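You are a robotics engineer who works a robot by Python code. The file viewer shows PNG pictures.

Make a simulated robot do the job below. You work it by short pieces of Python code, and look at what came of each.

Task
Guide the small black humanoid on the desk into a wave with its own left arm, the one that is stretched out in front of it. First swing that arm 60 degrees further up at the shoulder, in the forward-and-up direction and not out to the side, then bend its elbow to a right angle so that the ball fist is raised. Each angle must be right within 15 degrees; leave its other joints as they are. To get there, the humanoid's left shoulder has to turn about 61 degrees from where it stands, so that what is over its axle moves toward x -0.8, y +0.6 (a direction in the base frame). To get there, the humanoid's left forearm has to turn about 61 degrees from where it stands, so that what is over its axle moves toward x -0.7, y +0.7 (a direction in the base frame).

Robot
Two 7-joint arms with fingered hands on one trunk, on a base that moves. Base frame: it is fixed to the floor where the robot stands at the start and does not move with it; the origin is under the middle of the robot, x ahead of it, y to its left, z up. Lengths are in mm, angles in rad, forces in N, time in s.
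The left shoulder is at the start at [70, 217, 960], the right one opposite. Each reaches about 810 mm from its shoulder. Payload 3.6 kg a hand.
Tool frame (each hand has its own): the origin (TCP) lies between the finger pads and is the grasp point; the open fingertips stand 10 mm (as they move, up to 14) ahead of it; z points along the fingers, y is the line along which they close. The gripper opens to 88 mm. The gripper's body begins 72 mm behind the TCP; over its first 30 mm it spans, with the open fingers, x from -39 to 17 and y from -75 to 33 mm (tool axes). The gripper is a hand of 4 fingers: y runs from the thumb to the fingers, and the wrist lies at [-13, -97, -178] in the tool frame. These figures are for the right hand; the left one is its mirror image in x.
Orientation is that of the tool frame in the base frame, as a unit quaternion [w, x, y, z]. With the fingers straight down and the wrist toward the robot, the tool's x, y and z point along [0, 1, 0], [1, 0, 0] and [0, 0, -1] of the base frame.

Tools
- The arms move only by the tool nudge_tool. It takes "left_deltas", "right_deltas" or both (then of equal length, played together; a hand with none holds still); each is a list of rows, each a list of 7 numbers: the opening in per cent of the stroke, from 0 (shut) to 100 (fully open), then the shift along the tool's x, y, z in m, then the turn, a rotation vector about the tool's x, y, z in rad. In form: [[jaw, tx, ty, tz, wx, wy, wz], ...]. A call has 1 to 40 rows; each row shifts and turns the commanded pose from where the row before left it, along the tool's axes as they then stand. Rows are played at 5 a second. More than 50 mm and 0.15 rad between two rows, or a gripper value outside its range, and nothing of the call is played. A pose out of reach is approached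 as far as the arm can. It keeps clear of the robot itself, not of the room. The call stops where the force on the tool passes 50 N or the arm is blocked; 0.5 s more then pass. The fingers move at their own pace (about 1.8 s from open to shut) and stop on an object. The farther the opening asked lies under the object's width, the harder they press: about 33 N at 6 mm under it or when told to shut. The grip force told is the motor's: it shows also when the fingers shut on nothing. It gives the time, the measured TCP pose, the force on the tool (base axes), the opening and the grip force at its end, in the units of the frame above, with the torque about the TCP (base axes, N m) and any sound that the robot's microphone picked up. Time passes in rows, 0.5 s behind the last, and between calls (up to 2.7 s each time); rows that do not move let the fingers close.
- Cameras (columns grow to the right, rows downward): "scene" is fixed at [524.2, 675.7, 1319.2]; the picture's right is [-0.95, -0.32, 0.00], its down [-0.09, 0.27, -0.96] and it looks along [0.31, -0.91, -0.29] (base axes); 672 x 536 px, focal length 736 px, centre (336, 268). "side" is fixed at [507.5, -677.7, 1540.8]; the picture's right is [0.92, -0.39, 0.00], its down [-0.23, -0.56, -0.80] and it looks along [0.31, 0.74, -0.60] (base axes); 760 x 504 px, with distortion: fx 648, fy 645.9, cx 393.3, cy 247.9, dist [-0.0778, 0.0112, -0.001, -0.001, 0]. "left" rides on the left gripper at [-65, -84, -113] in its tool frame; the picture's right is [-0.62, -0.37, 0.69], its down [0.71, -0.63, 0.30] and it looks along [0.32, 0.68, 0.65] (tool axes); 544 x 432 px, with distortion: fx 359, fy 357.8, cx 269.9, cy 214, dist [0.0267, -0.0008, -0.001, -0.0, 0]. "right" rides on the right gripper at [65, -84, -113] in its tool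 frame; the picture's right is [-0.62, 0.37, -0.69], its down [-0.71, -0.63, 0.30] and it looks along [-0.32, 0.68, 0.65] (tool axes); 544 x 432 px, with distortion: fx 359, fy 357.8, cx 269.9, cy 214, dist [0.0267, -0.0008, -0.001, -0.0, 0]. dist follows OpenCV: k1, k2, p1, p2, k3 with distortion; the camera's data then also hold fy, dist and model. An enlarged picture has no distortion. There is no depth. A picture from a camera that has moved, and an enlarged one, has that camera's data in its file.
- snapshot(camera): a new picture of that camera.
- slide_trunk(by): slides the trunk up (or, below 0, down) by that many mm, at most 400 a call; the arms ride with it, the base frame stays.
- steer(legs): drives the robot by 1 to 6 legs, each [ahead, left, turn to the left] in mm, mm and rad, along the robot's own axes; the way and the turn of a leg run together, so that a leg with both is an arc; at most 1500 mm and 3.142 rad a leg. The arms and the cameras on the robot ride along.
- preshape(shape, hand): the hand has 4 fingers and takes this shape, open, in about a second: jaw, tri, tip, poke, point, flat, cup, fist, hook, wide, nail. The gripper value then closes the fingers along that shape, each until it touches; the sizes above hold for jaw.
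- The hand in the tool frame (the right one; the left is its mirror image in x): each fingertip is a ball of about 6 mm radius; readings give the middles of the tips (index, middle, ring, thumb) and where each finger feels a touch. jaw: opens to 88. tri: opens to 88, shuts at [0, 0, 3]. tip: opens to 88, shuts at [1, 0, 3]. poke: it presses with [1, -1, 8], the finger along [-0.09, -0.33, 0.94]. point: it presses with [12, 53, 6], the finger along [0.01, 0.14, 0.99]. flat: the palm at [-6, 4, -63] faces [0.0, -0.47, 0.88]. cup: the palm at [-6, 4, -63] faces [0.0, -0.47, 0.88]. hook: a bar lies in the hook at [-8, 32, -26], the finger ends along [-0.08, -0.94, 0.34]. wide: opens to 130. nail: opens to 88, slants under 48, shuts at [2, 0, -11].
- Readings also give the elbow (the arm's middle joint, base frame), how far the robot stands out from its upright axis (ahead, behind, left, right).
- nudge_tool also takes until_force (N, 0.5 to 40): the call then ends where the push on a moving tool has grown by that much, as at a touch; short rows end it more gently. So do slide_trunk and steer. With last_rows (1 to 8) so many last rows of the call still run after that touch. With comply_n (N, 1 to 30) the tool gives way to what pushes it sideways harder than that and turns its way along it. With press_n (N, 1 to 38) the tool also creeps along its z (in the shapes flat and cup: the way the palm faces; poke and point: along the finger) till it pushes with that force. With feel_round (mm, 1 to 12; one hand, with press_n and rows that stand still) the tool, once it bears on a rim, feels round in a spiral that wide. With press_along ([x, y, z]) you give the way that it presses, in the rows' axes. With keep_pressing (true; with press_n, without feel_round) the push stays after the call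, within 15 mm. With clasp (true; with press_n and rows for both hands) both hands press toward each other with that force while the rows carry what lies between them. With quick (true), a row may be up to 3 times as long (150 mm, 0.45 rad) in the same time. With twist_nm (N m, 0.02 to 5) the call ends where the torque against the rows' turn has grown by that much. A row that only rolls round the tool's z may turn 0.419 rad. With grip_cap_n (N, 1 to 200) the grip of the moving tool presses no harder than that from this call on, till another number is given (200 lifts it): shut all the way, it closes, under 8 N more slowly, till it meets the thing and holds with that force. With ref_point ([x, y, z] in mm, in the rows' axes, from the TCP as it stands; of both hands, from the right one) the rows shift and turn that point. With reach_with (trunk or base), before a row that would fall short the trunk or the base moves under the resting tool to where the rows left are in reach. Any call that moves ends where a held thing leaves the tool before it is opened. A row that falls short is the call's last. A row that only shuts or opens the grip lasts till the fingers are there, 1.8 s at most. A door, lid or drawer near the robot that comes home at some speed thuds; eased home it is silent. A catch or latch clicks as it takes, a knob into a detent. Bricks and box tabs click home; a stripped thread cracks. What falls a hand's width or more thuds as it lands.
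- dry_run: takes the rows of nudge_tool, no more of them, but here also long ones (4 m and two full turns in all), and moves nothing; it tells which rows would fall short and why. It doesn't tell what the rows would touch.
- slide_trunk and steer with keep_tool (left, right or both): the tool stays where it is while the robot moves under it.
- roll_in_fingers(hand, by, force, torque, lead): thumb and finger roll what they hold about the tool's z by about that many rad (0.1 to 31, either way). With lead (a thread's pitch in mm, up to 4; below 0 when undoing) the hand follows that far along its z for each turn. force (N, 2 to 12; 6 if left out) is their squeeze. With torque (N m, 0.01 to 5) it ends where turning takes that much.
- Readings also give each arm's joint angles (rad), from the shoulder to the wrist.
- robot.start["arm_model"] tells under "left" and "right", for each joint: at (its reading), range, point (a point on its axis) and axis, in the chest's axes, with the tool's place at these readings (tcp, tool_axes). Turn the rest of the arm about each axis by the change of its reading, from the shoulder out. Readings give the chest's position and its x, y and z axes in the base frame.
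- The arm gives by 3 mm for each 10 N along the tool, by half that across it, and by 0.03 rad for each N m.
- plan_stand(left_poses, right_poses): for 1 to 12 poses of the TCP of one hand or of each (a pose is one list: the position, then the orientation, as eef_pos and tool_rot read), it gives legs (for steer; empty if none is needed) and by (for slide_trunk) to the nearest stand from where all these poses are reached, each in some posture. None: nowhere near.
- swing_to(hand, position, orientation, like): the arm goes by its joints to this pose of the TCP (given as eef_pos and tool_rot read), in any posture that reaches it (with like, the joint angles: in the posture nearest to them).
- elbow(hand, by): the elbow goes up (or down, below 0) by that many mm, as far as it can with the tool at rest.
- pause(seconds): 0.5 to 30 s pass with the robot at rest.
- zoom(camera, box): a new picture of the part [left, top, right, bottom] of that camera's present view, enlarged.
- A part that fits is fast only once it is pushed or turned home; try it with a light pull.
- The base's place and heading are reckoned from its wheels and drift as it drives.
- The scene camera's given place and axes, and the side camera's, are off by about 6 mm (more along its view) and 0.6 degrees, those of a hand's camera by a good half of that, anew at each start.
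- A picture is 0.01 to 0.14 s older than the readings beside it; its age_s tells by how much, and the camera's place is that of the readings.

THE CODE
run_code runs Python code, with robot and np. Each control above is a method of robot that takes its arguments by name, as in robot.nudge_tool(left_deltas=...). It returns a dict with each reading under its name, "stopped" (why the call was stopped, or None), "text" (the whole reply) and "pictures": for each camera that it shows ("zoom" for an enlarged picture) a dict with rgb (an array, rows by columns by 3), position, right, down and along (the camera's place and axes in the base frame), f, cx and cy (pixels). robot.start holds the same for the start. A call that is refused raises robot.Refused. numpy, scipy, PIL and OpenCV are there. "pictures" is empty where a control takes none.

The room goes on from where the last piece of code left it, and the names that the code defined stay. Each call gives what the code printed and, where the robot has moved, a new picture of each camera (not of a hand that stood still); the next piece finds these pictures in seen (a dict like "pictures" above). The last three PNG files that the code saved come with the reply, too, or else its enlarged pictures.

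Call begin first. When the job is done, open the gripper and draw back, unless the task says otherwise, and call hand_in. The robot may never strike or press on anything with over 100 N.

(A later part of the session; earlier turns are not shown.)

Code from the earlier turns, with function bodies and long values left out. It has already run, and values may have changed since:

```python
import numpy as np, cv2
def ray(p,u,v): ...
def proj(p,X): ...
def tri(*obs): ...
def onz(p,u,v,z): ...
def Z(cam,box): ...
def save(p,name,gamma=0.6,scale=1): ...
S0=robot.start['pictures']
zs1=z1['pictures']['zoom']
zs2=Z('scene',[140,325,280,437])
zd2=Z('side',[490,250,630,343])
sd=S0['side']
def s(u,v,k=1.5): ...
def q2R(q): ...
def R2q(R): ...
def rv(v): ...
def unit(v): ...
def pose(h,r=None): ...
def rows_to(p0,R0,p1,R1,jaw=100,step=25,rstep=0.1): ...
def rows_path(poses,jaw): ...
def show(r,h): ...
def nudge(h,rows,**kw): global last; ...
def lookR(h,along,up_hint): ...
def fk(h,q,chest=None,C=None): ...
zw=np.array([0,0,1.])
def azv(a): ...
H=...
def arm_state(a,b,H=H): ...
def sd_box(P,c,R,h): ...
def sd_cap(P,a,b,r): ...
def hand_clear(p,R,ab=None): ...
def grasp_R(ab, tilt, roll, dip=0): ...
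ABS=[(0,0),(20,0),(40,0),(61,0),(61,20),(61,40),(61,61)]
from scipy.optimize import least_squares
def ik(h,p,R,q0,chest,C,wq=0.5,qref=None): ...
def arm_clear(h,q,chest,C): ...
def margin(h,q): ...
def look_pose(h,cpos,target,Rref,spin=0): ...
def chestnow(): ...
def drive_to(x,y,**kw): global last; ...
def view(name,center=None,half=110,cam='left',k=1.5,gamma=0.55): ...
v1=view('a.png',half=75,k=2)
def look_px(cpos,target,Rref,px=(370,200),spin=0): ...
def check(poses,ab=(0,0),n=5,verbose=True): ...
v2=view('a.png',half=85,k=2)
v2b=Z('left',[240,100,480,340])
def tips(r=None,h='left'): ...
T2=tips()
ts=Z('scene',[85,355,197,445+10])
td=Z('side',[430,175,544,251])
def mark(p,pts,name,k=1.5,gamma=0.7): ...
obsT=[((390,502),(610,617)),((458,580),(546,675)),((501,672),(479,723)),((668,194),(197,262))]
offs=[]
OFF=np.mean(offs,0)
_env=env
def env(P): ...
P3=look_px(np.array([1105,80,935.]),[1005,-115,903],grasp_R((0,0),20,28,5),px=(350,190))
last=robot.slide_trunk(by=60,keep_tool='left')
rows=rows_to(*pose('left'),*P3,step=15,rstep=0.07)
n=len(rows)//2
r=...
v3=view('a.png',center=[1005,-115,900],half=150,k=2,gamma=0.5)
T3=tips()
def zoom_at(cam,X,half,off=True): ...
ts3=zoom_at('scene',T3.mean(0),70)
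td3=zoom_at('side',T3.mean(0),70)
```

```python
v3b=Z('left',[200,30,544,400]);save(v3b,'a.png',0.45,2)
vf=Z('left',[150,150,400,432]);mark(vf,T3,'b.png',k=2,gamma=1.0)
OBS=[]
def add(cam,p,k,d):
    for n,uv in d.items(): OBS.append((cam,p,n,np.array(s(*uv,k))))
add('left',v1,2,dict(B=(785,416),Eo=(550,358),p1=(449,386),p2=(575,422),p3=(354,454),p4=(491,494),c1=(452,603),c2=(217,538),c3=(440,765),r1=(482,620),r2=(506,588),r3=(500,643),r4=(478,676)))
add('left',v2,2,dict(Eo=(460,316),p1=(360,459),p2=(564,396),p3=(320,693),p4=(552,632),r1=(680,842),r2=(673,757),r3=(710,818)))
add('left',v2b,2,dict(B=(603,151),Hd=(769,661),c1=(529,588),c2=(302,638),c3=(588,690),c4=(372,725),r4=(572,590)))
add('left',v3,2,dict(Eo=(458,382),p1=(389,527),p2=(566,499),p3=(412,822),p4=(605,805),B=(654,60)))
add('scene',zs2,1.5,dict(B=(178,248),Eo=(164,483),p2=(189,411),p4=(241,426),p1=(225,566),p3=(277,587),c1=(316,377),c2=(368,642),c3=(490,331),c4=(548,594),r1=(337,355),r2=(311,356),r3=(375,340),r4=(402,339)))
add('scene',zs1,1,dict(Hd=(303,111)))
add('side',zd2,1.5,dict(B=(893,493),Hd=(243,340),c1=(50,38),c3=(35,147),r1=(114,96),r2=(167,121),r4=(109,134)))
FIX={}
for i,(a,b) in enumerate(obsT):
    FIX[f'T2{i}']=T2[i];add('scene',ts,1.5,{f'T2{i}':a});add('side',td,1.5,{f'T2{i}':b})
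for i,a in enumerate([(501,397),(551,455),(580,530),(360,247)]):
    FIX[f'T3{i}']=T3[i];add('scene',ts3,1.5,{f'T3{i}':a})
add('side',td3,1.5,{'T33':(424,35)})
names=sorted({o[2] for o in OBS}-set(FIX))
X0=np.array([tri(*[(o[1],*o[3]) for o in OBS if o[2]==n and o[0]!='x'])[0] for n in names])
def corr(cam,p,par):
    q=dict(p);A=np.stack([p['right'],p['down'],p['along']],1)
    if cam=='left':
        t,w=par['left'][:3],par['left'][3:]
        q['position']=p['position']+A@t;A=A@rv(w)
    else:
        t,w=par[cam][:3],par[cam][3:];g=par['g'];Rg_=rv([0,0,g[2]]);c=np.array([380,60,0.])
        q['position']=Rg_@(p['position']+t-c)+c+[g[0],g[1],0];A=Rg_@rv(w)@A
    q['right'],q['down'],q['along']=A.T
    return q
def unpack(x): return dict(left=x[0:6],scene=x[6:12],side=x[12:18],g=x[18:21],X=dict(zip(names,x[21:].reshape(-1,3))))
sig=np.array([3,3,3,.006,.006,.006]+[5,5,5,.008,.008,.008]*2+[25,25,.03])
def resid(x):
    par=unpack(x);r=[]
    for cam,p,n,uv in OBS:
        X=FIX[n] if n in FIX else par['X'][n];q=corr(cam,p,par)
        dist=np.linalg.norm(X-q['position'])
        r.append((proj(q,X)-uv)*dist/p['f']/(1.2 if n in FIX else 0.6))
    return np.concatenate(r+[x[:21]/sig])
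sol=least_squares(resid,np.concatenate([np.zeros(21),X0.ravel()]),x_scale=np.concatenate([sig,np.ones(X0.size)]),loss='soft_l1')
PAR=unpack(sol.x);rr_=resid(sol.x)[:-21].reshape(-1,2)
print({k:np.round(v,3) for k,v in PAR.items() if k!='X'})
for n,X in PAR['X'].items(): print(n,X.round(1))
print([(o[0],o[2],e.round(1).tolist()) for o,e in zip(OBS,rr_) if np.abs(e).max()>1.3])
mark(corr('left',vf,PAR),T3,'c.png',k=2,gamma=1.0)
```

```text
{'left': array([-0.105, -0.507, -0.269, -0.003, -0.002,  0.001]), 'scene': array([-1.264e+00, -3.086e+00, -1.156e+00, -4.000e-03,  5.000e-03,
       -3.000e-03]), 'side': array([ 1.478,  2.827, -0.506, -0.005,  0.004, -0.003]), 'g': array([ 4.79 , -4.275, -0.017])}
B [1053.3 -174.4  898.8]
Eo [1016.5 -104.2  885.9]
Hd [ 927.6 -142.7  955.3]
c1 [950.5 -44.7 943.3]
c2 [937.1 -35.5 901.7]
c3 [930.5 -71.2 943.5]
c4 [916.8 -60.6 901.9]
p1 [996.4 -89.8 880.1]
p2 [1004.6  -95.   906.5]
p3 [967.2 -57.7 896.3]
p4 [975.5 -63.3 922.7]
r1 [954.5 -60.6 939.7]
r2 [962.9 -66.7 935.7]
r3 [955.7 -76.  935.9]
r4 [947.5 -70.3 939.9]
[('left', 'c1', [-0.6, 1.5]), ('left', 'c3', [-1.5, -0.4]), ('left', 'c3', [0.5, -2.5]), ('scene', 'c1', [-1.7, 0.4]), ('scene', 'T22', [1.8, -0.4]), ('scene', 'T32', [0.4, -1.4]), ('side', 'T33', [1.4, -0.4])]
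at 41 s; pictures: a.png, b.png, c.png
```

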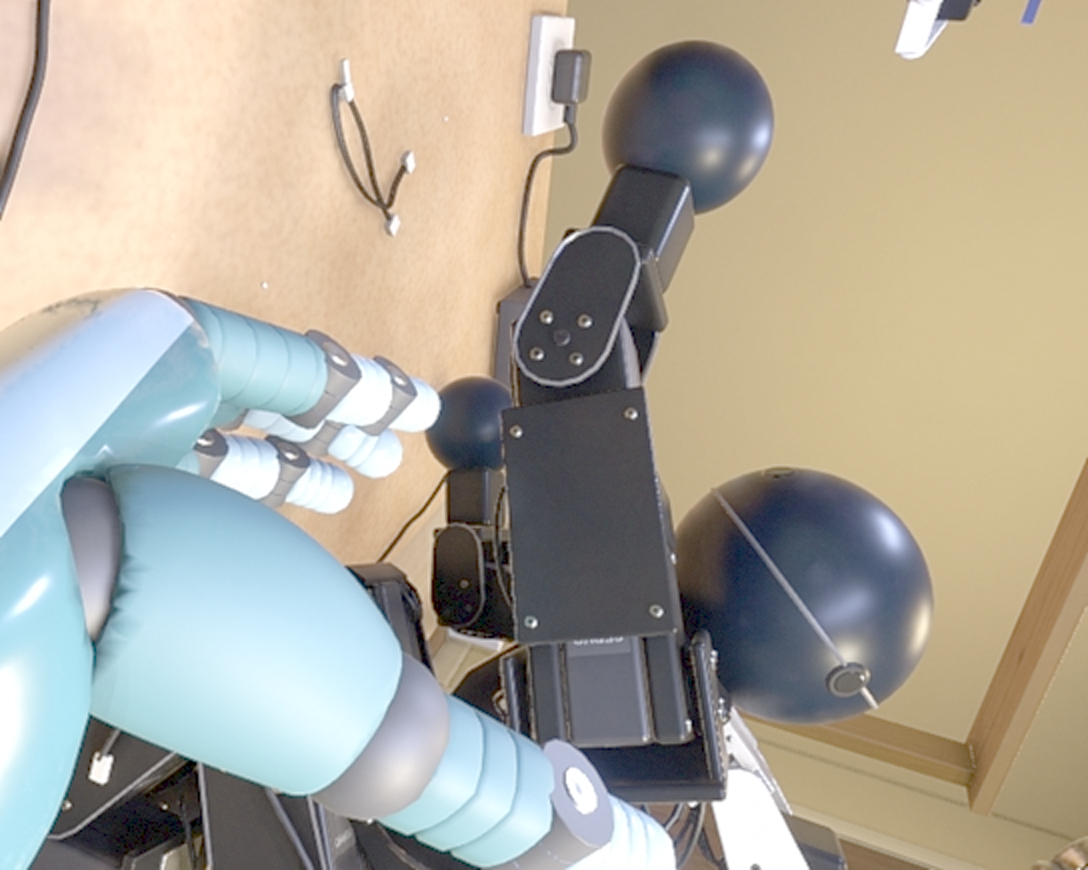

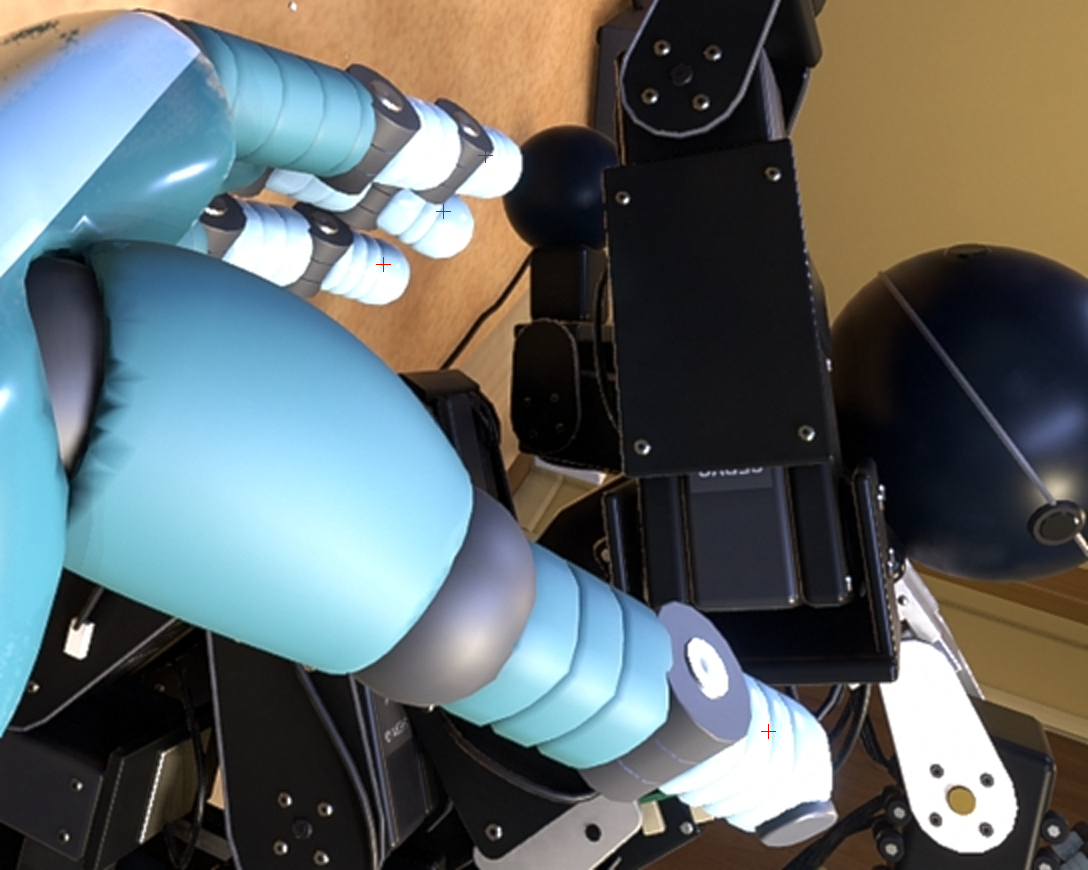

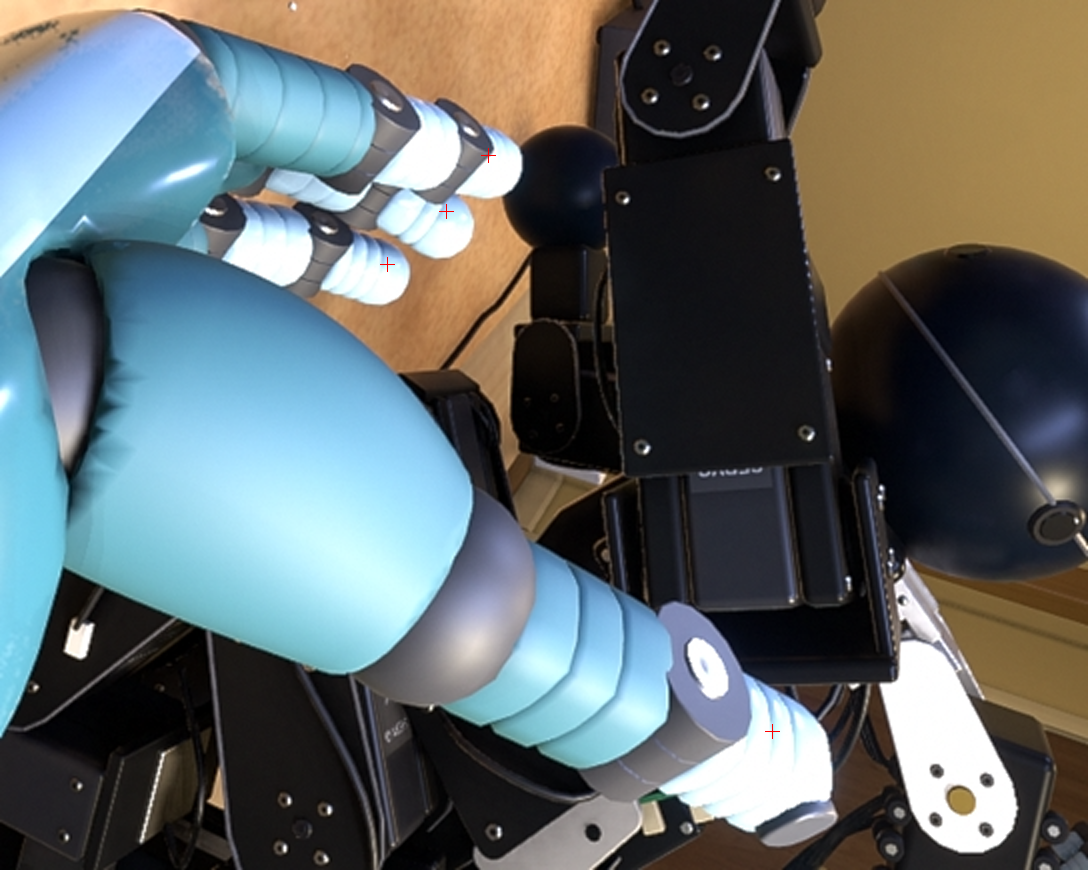

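```python
X=PAR['X']
u0=unit(X['p1']-X['p3']+X['p2']-X['p4']);n0=unit(X['p2']-X['p1']+X['p4']-X['p3']);n0=unit(n0-u0*(n0@u0));e0=np.cross(n0,u0)
print('u',u0.round(3),'n',n0.round(3),'e',e0.round(3))
sdc=corr('side',sd,PAR)
def conv(Xo):
    A0=np.stack([sd['right'],sd['down'],sd['along']],1);A1=np.stack([sdc['right'],sdc['down'],sdc['along']],1)
    return A1@np.linalg.solve(A0,np.array(Xo)-sd['position'])+sdc['position']
d0=X['Hd']-conv([930.7,-122.3,954.7]);print('d0',d0.round(1),(X['B']-conv([1056.9,-151.7,898.6])).round(1))
Rb={k:conv(v)+d0 for k,v in dict(c4=[854.1,-143.7,938.7],c2=[836,-170,937.6],c1=[872.6,-196.1,932.9],c3=[890.9,-168.7,933.1]).items()}
print({k:v.round(1) for k,v in Rb.items()})
for az in (54,55,56):
    l=azv(az);f=np.cross(l,zw)
    to=lambda P:complex(P@f,P[2])
    a=np.array([to(Rb[k]) for k in Rb]);b=np.array([to(X[k]) for k in Rb])
    rot=np.vdot(a-a.mean(),b-b.mean());rot/=abs(rot)
    c=(b.mean()-rot*a.mean())/(1-rot)
    rc=(X['r1']+X['r2']+X['r3']+X['r4'])/4-22.8*n0
    print(az,'rot',np.degrees(np.angle(rot)).round(1),'centre',np.round(c,1),'roll centre',np.round(to(rc),1),rc.round(1))
E0=X['Eo']-e0*((X['Eo']-X['B'])@e0)
print('half width',((X['Eo']-X['B'])@e0).round(1),'E',E0.round(1),'E-rc',((E0-rc)@np.stack([u0,n0,e0],1)).round(1),'B-E',((X['B']-E0)@np.stack([u0,n0,e0],1)).round(1))
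fa=X['B']-E0;print('elbow angle',np.degrees(np.arctan2(fa@n0,fa@u0)),'upper elev',np.degrees(np.arctan2(np.hypot(*n0[:2]),n0[2])))
o,d=ray(corr('left',v3b,PAR),*s(688,126,2));o2,d2=ray(corr('left',v3b,PAR),*s(688,40,2));print('ball r',np.linalg.norm(X['B']-o)*np.linalg.norm(np.cross(d,d2)))
```

```text
u [ 0.631 -0.692 -0.35 ] n [ 0.299 -0.199  0.933] e [ 0.716  0.694 -0.081]
d0 [-5.7 -5.3  5.4] [-5.4 -4.8  5.3]
{'c4': array([ 850.6, -162.6,  939.7]), 'c2': array([ 831.9, -188.6,  938.8]), 'c1': array([ 868. , -215.4,  934.1]), 'c3': array([ 886.8, -188.4,  934.1])}
54 rot 74.6 centre (805.6+916.8j) roll centre (804.8+916.5j) [948.3 -63.9 916.5]
55 rot 74.7 centre (812.9+918.5j) roll centre (813.5+916.5j) [948.3 -63.9 916.5]
56 rot 74.7 centre (820.1+920.3j) roll centre (821.9+916.5j) [948.3 -63.9 916.5]
half width 23.4 E [ 999.7 -120.4  887.8] E-rc [81.6 -0.2 -0.1] B-E [67.3 37.   0. ]
elbow angle 28.794752817593032 upper elev 21.068897491844517
ball r 22.18562659592286
at 41 s; pictures: none, as the robot has not moved
```

```python
H.update(S=rc,l=azv(55),E=E0,e=e0,B=X['B'])
OFF=X['Hd']-np.array([931,-122,955.]);print(OFF)
p,R=pose('left')
r=nudge('left',rows_to(p,R,p+np.array([20,10,10]),R))
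last=robot.preshape(shape='tri',hand='left');print(last['left_fingertips'])
for j in (75,52,45):
    r=nudge('left',[[j,0,0,0,0,0,0]]*3);print(j,r['left_finger_gap'],r['left_fingertips'])
a=zoom_at('scene',tips().mean(0),70);save(a,'a.png',0.9,1.5)
r=nudge('left',[[85,0,0,0,0,0,0]]*3);print(r['left_finger_gap'],r['left_fingertips'])
print(r['text'])
```

```text
[ -3.36647293 -20.68747321   0.28812007]
[[-6.8, 49.2, 1.6], [7.2, 49.9, 3.8], [21.1, -6.8, -41.5], [-0.1, -50.0, 1.2]]
75 64.3 [[-7.1, 38.1, 3.4], [7.1, 39.6, 3.3], [20.3, -6.3, -45.7], [-0.1, -40.0, 2.7]]
52 44.4 [[-7.3, 28.3, 3.3], [7.5, 28.9, 2.6], [20.3, -6.3, -45.7], [0.3, -28.7, 2.3]]
45 38.6 [[-6.5, 24.7, 3.5], [6.8, 25.4, 3.0], [21.0, -6.3, -46.8], [0.0, -26.0, 1.8]]
74.2 [[-7.0, 42.4, 3.9], [6.3, 42.8, 3.3], [21.0, -6.3, -46.8], [-0.1, -44.2, 1.4]]
time_s: 47.7
left_eef_pos: [1021.2, -19.8, 904.7]
left_tool_rot: [0.042, -0.329, -0.39, 0.859]
left_force: [-1.2, -0.4, -0.1]
left_mean force: [-0.1, -0.14, -0.02]
left_moment: [0.01, -0.01, 0.0]
left_finger_gap: 74.2
left_grasp_force: 0.1
left_shape: tri
left_fingertips: [[-7.0, 42.4, 3.9], [6.3, 42.8, 3.3], [21.0, -6.3, -46.8], [-0.1, -44.2, 1.4]]
left_joint angles: [0.506, 0.958, -0.234, 1.086, 2.473, -1.513, 1.047]
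left_elbow: [797.4, 284.5, 888.0]
right_eef_pos: [421.2, -336.5, 1112.9]
right_tool_rot: [-0.479, 0.622, 0.618, -0.039]
right_force: [0.0, -0.1, -0.3]
right_mean force: [0.04, -0.2, 0.14]
right_moment: [0.0, -0.03, 0.0]
right_finger_gap: 87.5
right_grasp_force: 0.0
right_shape: jaw
right_fingertips: [[4.9, 48.7, 1.9], [-8.6, 50.0, 2.2], [-22.8, 50.3, 0.7], [-0.1, -49.8, 1.2]]
right_joint angles: [-0.073, 2.117, 0.485, 1.74, -0.326, 2.011, -3.011]
right_elbow: [173.6, -351.8, 1172.5]
left joints allow a turn about the tool's z of: [2.269, -0.524]
trunk travel left (down, up): [-506.0, 434.0]
robot x, y, heading: [381.2, 59.5, -0.702]
stands out: [582.0, 318.0, 595.0, 522.0]
chest position: [379.4, 58.3, 1018.1]
chest axes: [[0.7637, -0.6455, 0.0], [0.6455, 0.7637, 0.0], [0.0, 0.0, 1.0]]
at 48 s; pictures: scene, left, side, a.png
```

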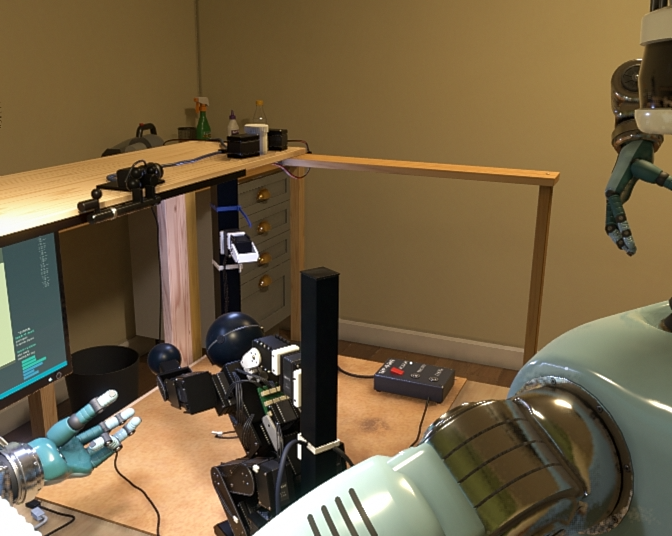

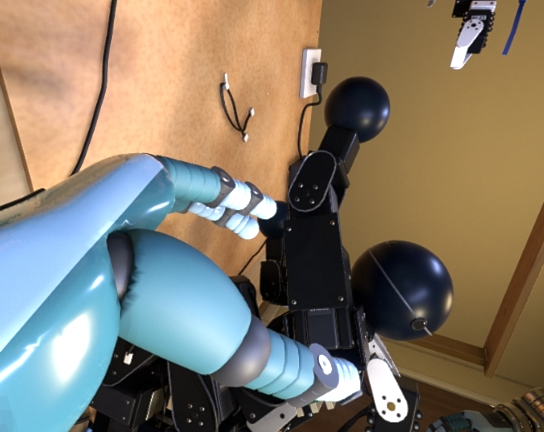

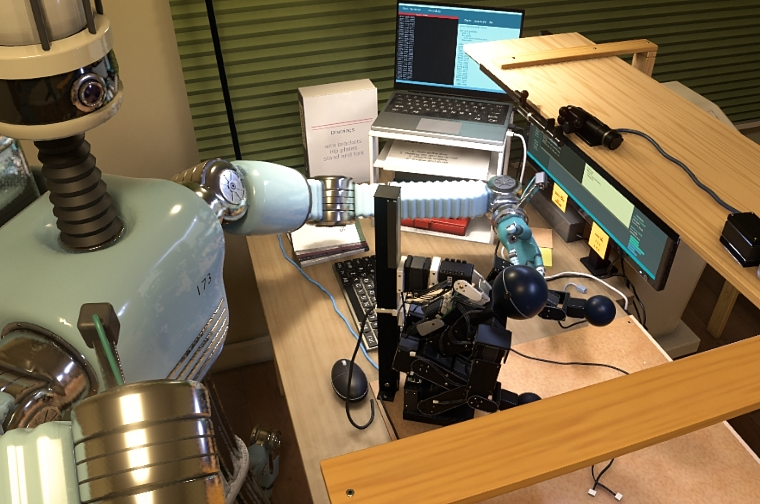

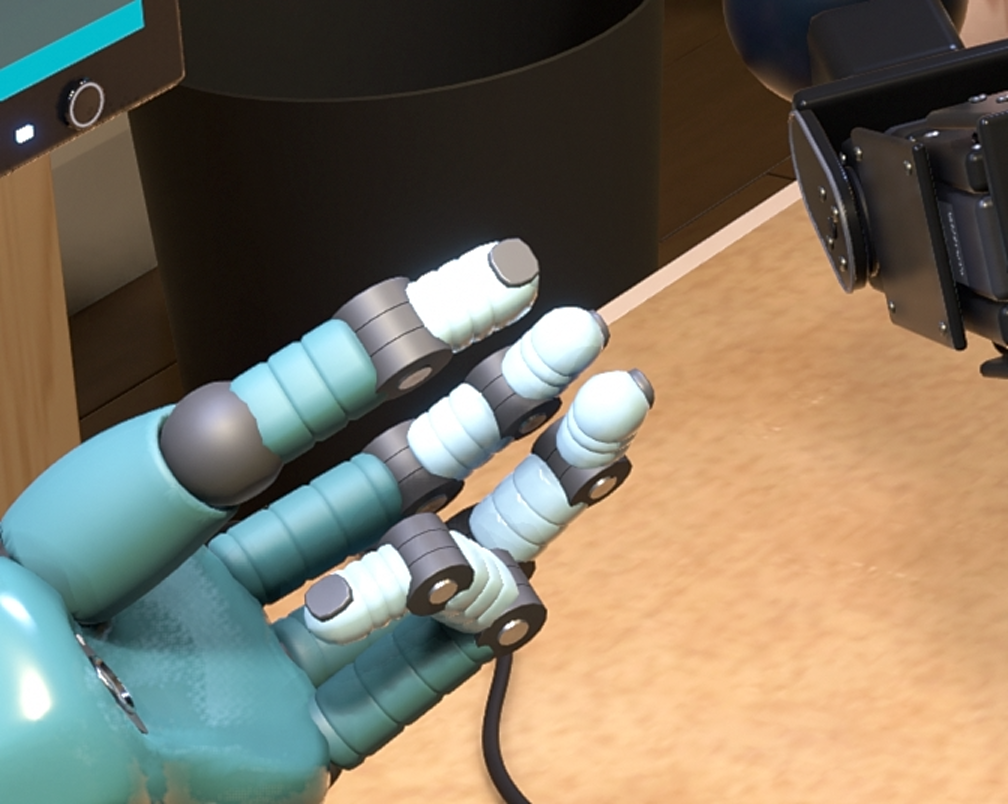

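```python
last=robot.preshape(shape='jaw',hand='left')
G=(18,28,5);BT=np.array([1.5,0,1.0])
def gpose(ab,G=None,back=0):
    R=grasp_R(ab,*(G or globals()['G']));B=arm_state(*ab)[1]
    return B-R@BT-R@np.array([0,0,back]),R
pre=gpose((0,0),back=65)
check([pose('left'),pre,gpose((0,0))],n=3)
q=np.array(last['left_joint angles']);ch,C=chestnow()
for ab in ABS:
    P=gpose(ab);q,e=ik('left',*P,q,ch,C);c=hand_clear(*P,ab);c.pop('fore');k=min(c,key=c.get)
    print(ab,P[0].round(),k,round(c[k]),round(e),q.round(2),margin('left',q),arm_clear('left',q,ch,C))
allp=[pose('left'),pre]+[gpose(ab) for ab in [(0,0),(15,0),(30,0),(45,0),(61,0),(61,15),(61,30),(61,45),(61,61)]]
print(robot.dry_run(left_deltas=rows_path(allp,100))['text'])
```

```text
[1044.  -54.  896.] monitor 41 | err 0 [ 0.67  0.88 -0.33  0.96  2.35 -1.48  1.05] (0.51, 5) ('monitor', 42, array([811., 249., 890.]))
[1067.  -89.  887.] monitor 22 | err 0 [ 0.83  0.79 -0.41  0.8   2.24 -1.45  1.04] (0.56, 6) ('monitor', 26, array([823., 213., 900.]))
[1089. -123.  878.] monitor 3 | err 0 [ 1.02  0.67 -0.5   0.56  2.13 -1.43  0.98] (0.52, 4) ('monitor', 10, array([834., 169., 921.]))
[1078. -140.  885.] monitor 13 | err 0 [ 0.96  0.69 -0.49  0.7   2.14 -1.36  1.05] (0.64, 6) ('monitor', 20, array([830., 177., 911.]))
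[1066. -157.  892.] monitor 23 | err 0 [ 0.93  0.69 -0.49  0.8   2.14 -1.3   1.11] (0.7, 6) ('monitor', 30, array([828., 181., 905.]))
[1055. -174.  899.] fore 16 | err 0 [ 0.91  0.69 -0.5   0.88  2.13 -1.25  1.16] (0.73, 5) ('monitor', 40, array([826., 182., 901.]))
(0, 0) [1055. -174.  899.] upper 30 0 [ 0.91  0.69 -0.49  0.88  2.13 -1.25  1.16] (0.74, 5) ('monitor', 40, array([826., 181., 901.]))
(20, 0) [1052. -172.  952.] upper 30 0 [ 0.9   0.68 -0.39  0.95  2.16 -1.21  0.89] (0.71, 5) ('monitor', 42, array([825., 182., 900.]))
(40, 0) [1035. -160. 1000.] upper 30 0 [ 0.84  0.67 -0.27  1.07  2.2  -1.18  0.64] (0.66, 5) ('monitor', 52, array([821., 187., 892.]))
(61, 0) [1004. -138. 1040.] upper 30 0 [ 0.76  0.66 -0.12  1.23  2.25 -1.18  0.37] (0.62, 5) ('monitor', 70, array([813., 194., 877.]))
(61, 20) [ 984. -120. 1045.] upper 30 0 [ 0.75  0.56 -0.01  1.19  2.32 -1.33  0.03] (0.54, 5) ('monitor', 66, array([806., 174., 866.]))
(61, 40) [ 966. -101. 1041.] upper 28 0 [ 0.78  0.49  0.06  1.11  2.38 -1.52 -0.28] (0.48, 5) ('monitor', 58, array([804., 155., 864.]))
(61, 61) [ 949.  -82. 1028.] upper 20 0 [ 0.84  0.43  0.1   1.01  2.42 -1.77 -0.59] (0.24, 6) ('monitor', 46, array([806., 137., 872.]))
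every row is in reach
left fingertips at the last pose, as now bent (base frame): [[952.0, -98.0, 1074.0], [957.0, -110.0, 1069.0], [964.0, -119.0, 1058.0], [943.0, -62.0, 981.0]]
at 49 s; pictures: scene, left, side
```

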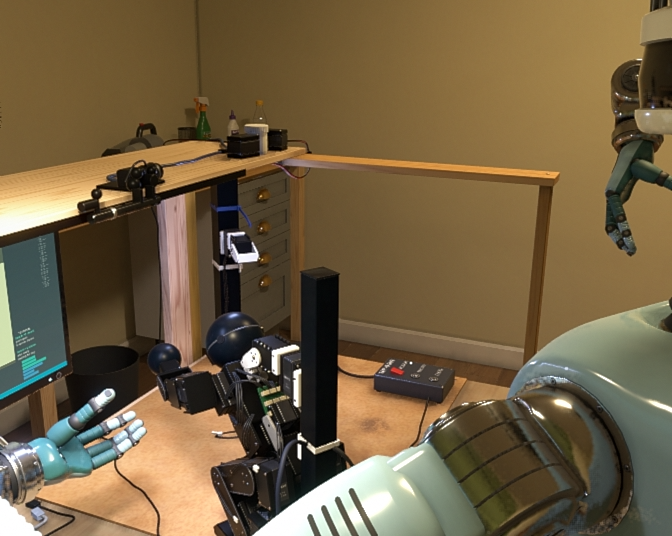

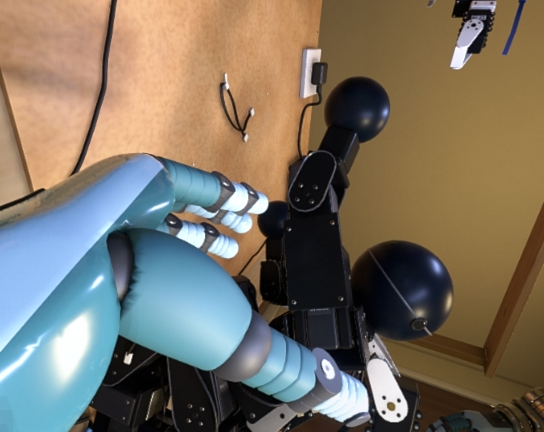

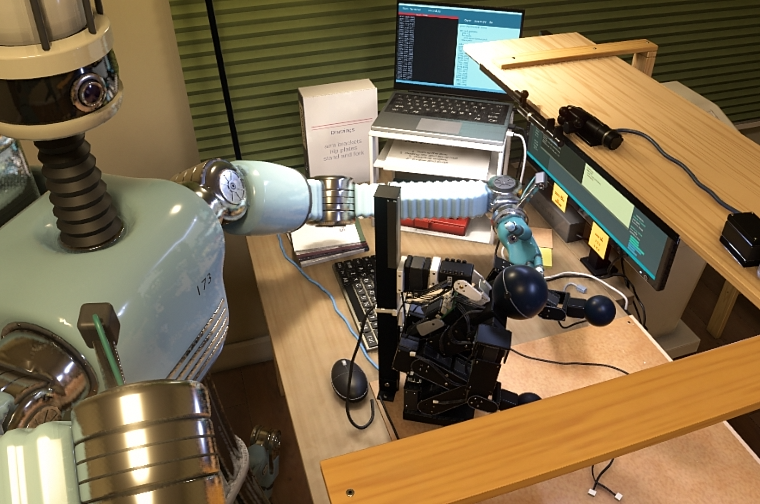

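```python
g0=gpose((0,0))
pre=(g0[0]+np.array([3,60,-6]),g0[1])
check([pose('left'),pre,g0],n=3)
rows=rows_to(*pose('left'),*pre,step=10,rstep=0.05)
r=nudge('left',rows,until_force=5);show(r,'left')
print(arm_clear('left',r['left_joint angles'],*chestnow()))
def ballmarks(B):
    return [B]
vp=Z('left',[200,130,460,400]);mark(corr('left',vp,PAR),[H['B'],X['Eo'],*tips()],'a.png',k=2,gamma=0.55)
a=zoom_at('side',H['B']+[0,40,0],110);mark(corr('side',a,PAR),[H['B'],*tips()],'b.png')
a=zoom_at('scene',H['B']+[0,40,0],110);mark(corr('scene',a,PAR),[H['B'],*tips()],'c.png')
```

```text
[1033.  -51.  901.] upper 46 | err 0 [ 0.6   0.91 -0.3   1.06  2.38 -1.44  1.07] (0.48, 5) ('stand', 46, array([805., 264., 888.]))
[1046.  -83.  897.] upper 41 | err 0 [ 0.69  0.87 -0.36  1.02  2.29 -1.37  1.1 ] (0.57, 5) ('monitor', 47, array([812., 245., 891.]))
[1058. -114.  893.] monitor 35 | err 0 [ 0.78  0.82 -0.43  0.97  2.2  -1.31  1.14] (0.66, 5) ('monitor', 41, array([820., 224., 896.]))
[1057. -134.  895.] monitor 34 | err 0 [ 0.82  0.78 -0.45  0.95  2.18 -1.29  1.15] (0.69, 5) ('monitor', 41, array([822., 211., 897.]))
[1056. -154.  897.] fore 24 | err 0 [ 0.86  0.73 -0.47  0.92  2.15 -1.27  1.15] (0.71, 5) ('monitor', 40, array([824., 197., 898.]))
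[1055. -174.  899.] fore 16 | err 0 [ 0.91  0.69 -0.5   0.88  2.13 -1.25  1.16] (0.73, 5) ('monitor', 40, array([826., 182., 901.]))
t 53.1 stopped None
  left eef_pos [1057.9, -113.4, 892.9]
  left tool_rot [-0.003, -0.326, -0.478, 0.815]
  left force [0.0, 0.0, 0.0]
  left moment [0.01, 0.02, -0.01]
  left finger_gap 87.9
  left grasp_force 0.0
  left joint angles [0.784, 0.808, -0.41, 0.967, 2.189, -1.318, 1.138]
  left elbow [819.1, 223.4, 895.2]
  base [381.2, 59.6, -0.702] chest [379.5, 58.2, 1018.1] out [673.0, 318.0, 546.0, 522.0]
('monitor', 41, array([820., 222., 895.]))
at 53 s; pictures: scene, left, side, a.png, b.png, c.png
```

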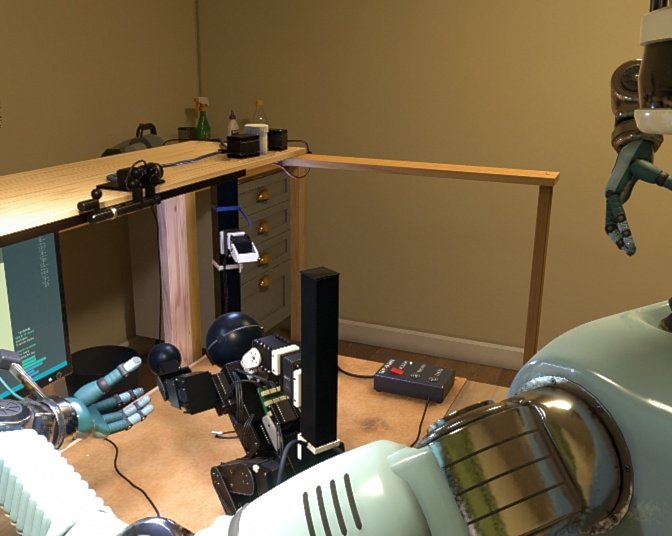

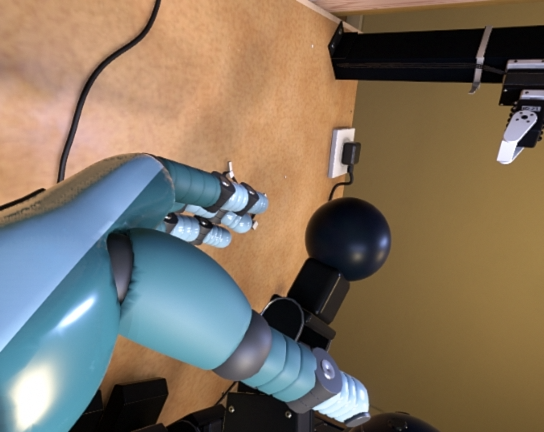

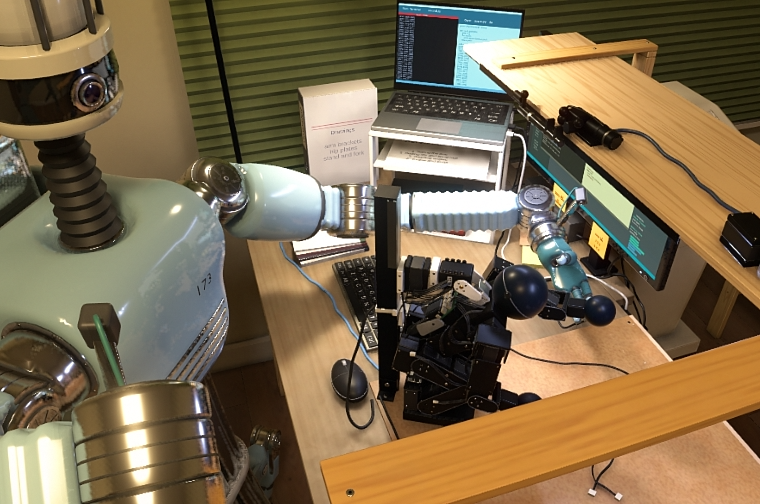

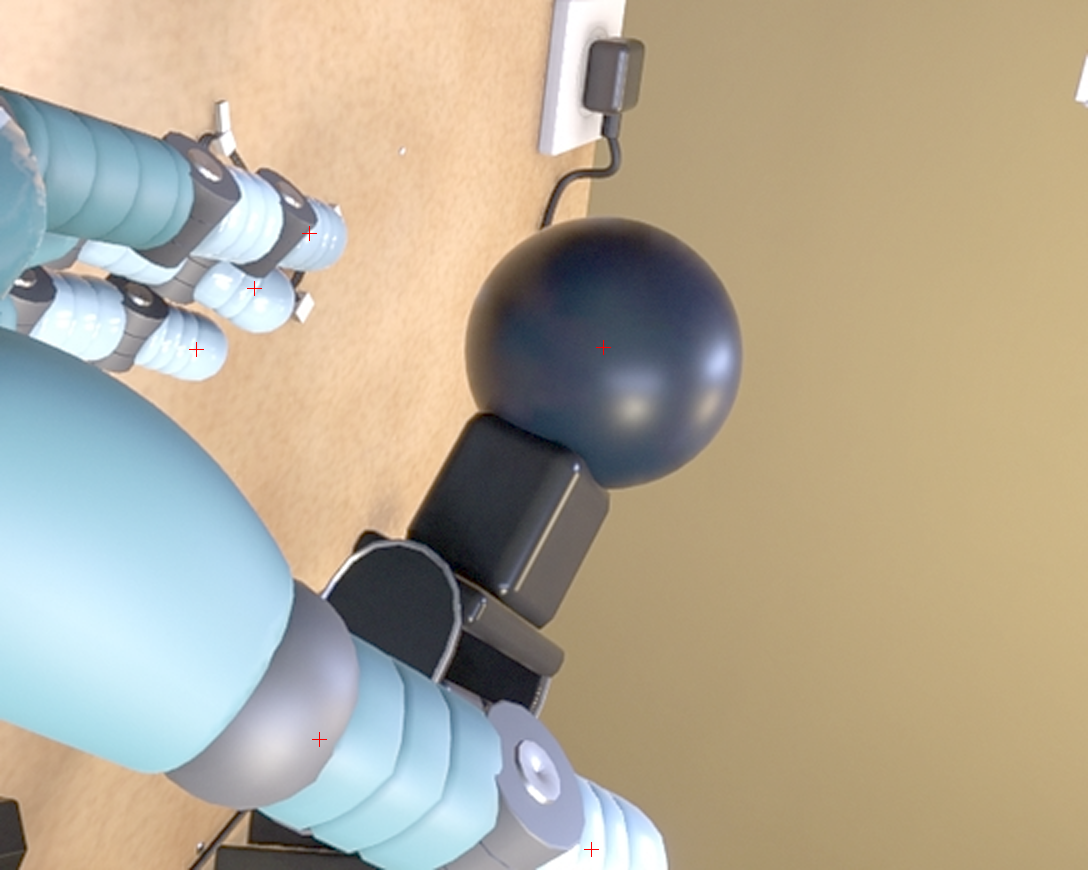

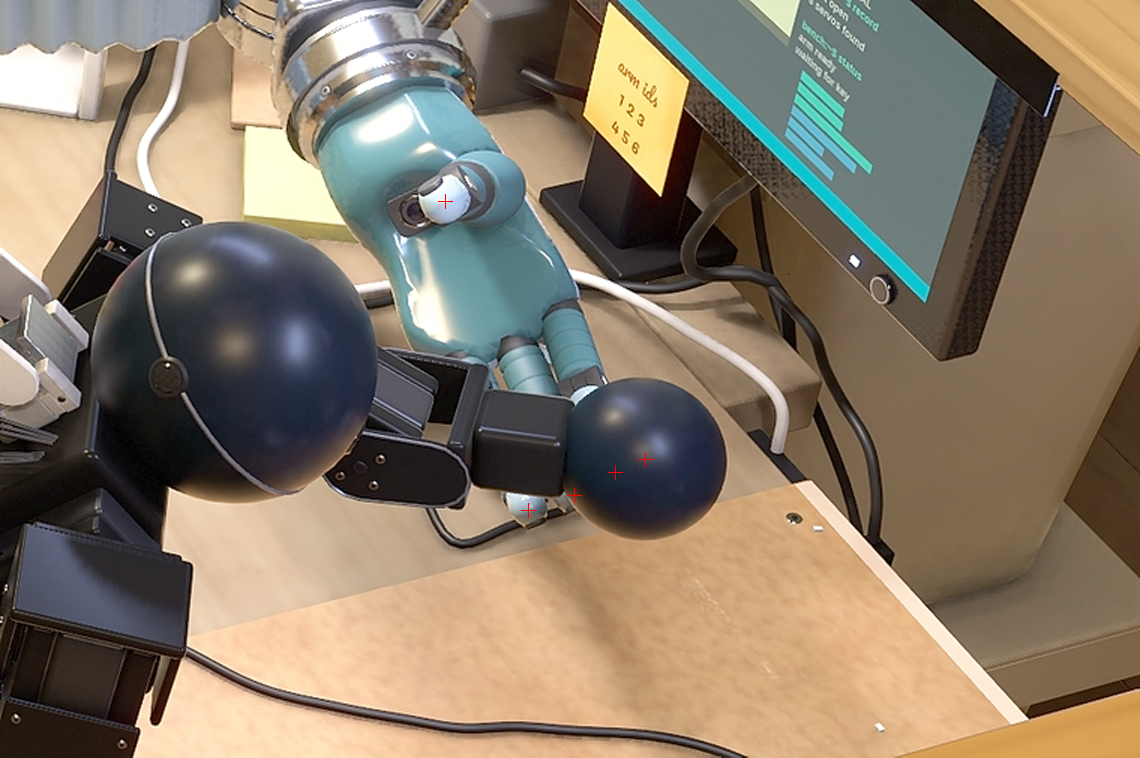

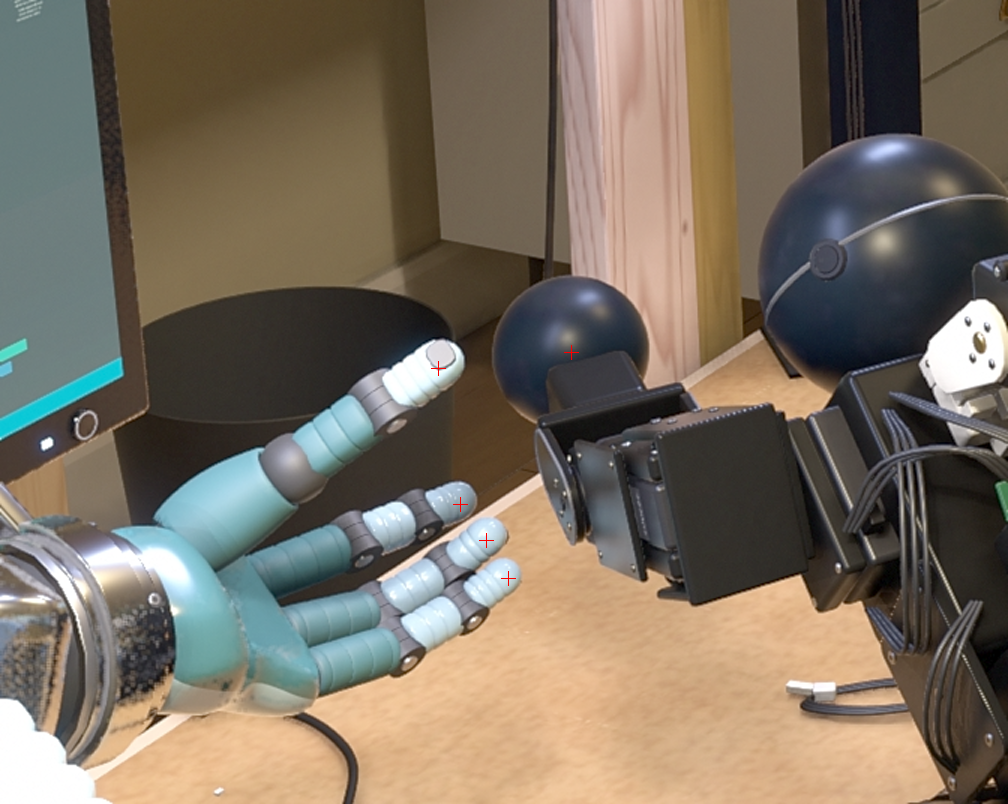

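```python
rows=rows_to(*pose('left'),*g0,step=5,rstep=0.05)
r=nudge('left',rows,until_force=3);show(r,'left')
def pics(B=None,extra=()):
    B=H['B'] if B is None else B
    vp=Z('left',[170,130,470,400]);mark(corr('left',vp,PAR),[B,*extra],'a.png',k=1.6,gamma=0.55)
    a=zoom_at('side',B+[-35,30,0],110);mark(corr('side',a,PAR),[B,*extra],'b.png',k=1.4,gamma=0.6)
    b=zoom_at('scene',B+[-35,30,-15],110);mark(corr('scene',b,PAR),[B,*extra],'c.png',k=1.4,gamma=0.6)
    return vp,a,b
_=pics(extra=tips())
p,R=pose('left');print('ball in tool',(R.T@(H['B']-p)).round(1))
```

```text
t 56.1 stopped None
  left eef_pos [1056.4, -174.3, 900.0]
  left tool_rot [-0.007, -0.324, -0.48, 0.815]
  left force [0.2, -0.1, -0.1]
  left moment [0.01, 0.02, -0.01]
  left finger_gap 87.9
  left grasp_force 0.1
  left joint angles [0.901, 0.677, -0.469, 0.885, 2.105, -1.255, 1.166]
  left elbow [826.1, 176.3, 897.2]
  base [381.2, 59.6, -0.702] chest [379.4, 58.2, 1018.1] out [710.0, 318.0, 497.0, 522.0]
ball in tool [ 3.1 -0.   1.3]
at 56 s; pictures: scene, left, side, a.png, b.png, c.png
```

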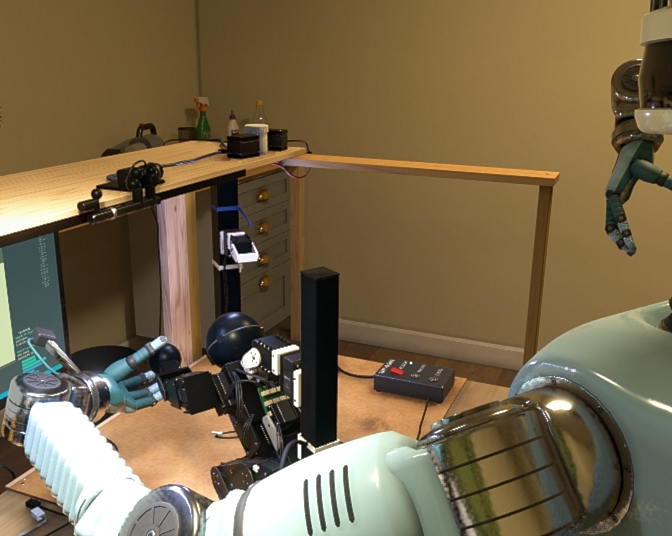

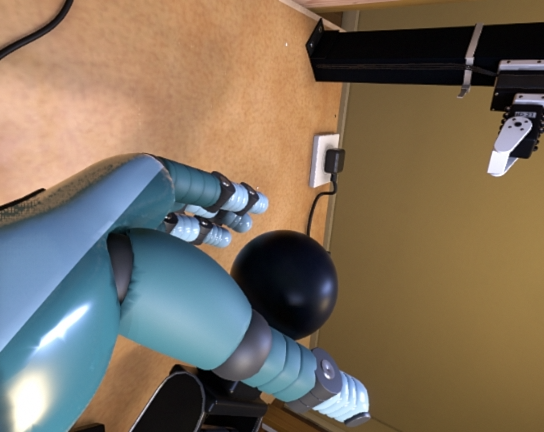

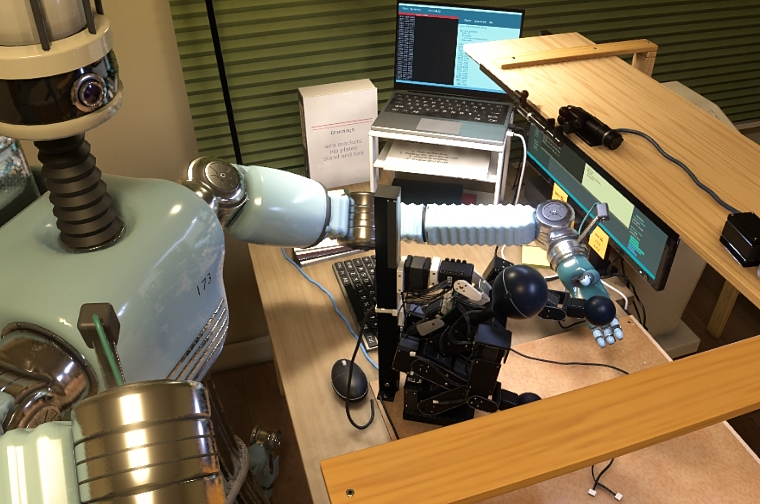

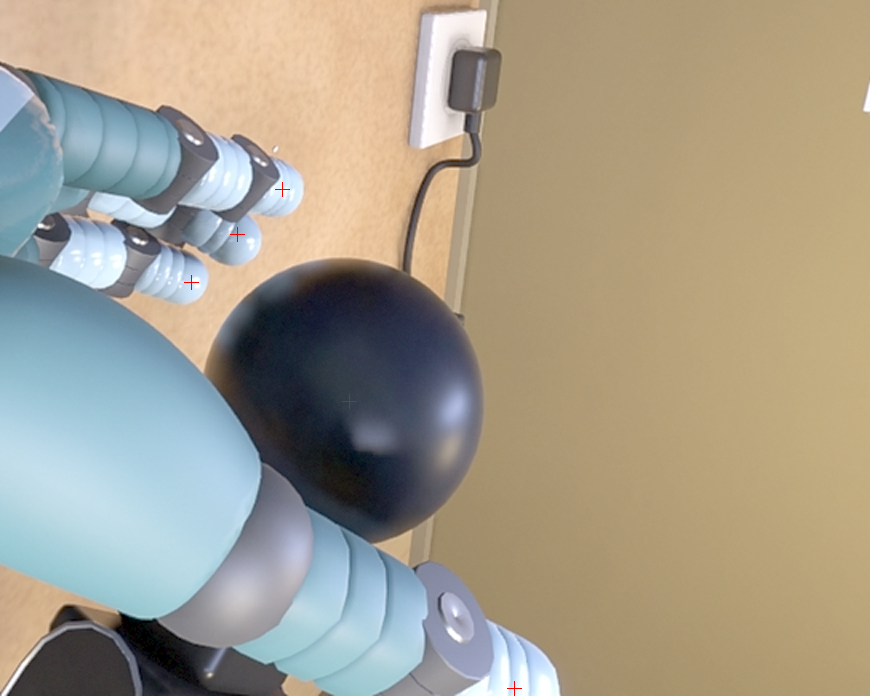

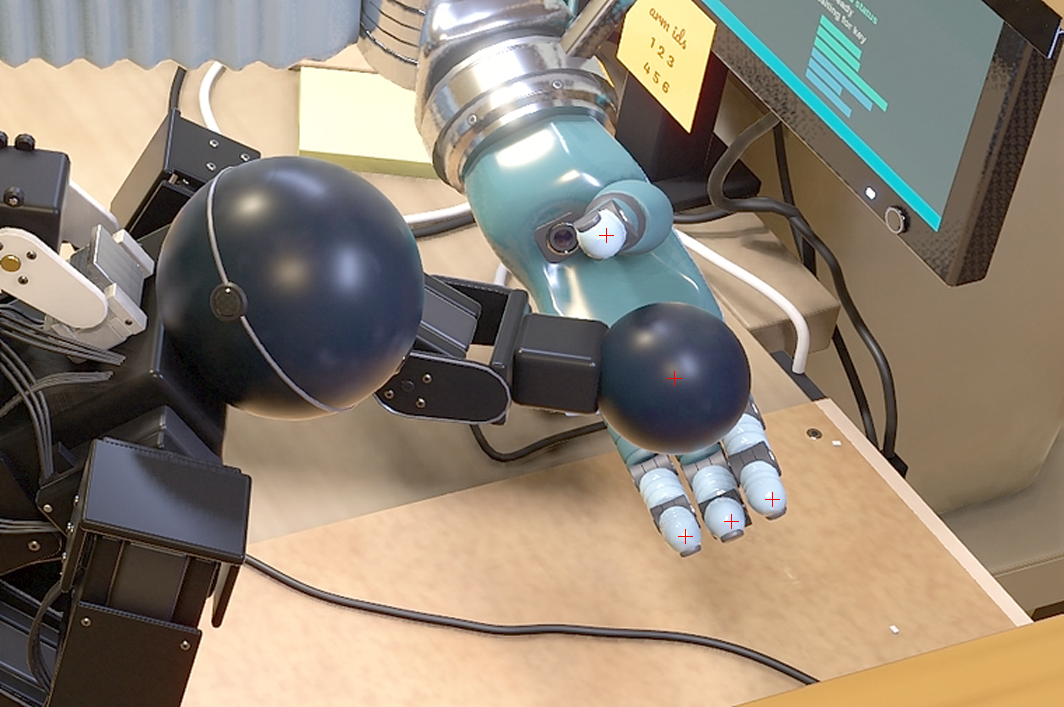

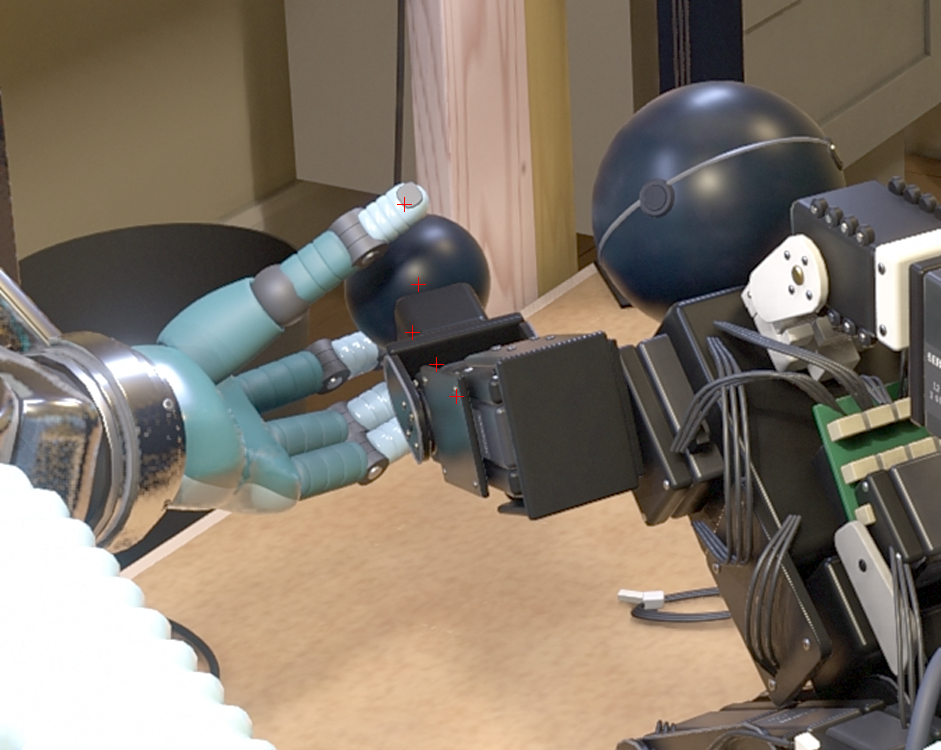

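```python
r=nudge('left',[[62,0.0015,0,0.001,0,0,0]]+[[62,0,0,0,0,0,0]]*2)
print(r['left_finger_gap'],r['left_mean force'],r['left_fingertips'])
JAW=38
r=nudge('left',[[JAW,0,0,0,0,0,0]]*5,grip_cap_n=12)
print(r['text'])
_=pics(extra=tips())
p,R=pose('left');print('ball in tool',(R.T@(H['B']-p)).round(1))
```

```text
61.2 [-0.18, 0.06, 0.52] [[-5.6, 34.8, 4.1], [8.3, 35.4, 2.2], [22.8, 34.9, -0.2], [-0.1, -35.6, 2.9]]
time_s: 58.6
left_eef_pos: [1055.4, -177.0, 898.2]
left_tool_rot: [-0.007, -0.324, -0.48, 0.815]
left_force: [-0.3, -1.1, -0.8]
left_mean force: [-0.26, -0.24, -0.32]
left_moment: [0.02, 0.0, 0.0]
left_finger_gap: 40.6
left_grasp_force: 12.0
left_shape: jaw
left_fingertips: [[-5.7, 26.8, 3.0], [10.0, 27.3, 3.3], [23.2, 20.7, -0.4], [-0.2, -26.3, 3.0]]
left_touch: [[-4.3, 22.9, 3.6], [8.0, 22.8, 3.7], -, [0.1, -21.7, 2.3]]
left_joint angles: [0.89, 0.681, -0.468, 0.899, 2.105, -1.248, 1.169]
left_elbow: [824.1, 181.0, 896.6]
right_eef_pos: [421.4, -337.0, 1112.7]
right_tool_rot: [-0.479, 0.622, 0.618, -0.039]
right_force: [-0.4, 0.2, 0.2]
right_mean force: [0.25, -0.04, -0.02]
right_moment: [-0.05, -0.04, 0.0]
right_finger_gap: 87.5
right_grasp_force: 0.0
right_shape: jaw
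right_fingertips: [[4.9, 48.7, 1.9], [-8.6, 50.0, 2.2], [-22.8, 50.3, 0.7], [-0.1, -49.8, 1.2]]
right_joint angles: [-0.073, 2.117, 0.485, 1.74, -0.326, 2.011, -3.011]
right_elbow: [173.6, -351.8, 1172.5]
left joints allow a turn about the tool's z of: [1.745, -0.349]
trunk travel left (down, up): [-506.0, 434.0]
robot x, y, heading: [381.2, 59.5, -0.702]
stands out: [703.0, 318.0, 495.0, 522.0]
chest position: [379.6, 57.9, 1018.1]
chest axes: [[0.7637, -0.6455, -0.0005], [0.6455, 0.7637, 0.0002], [0.0002, -0.0005, 1.0]]
ball in tool [ 2.1 -2.5 -0.8]
at 59 s; pictures: scene, left, side, a.png, b.png, c.png
```

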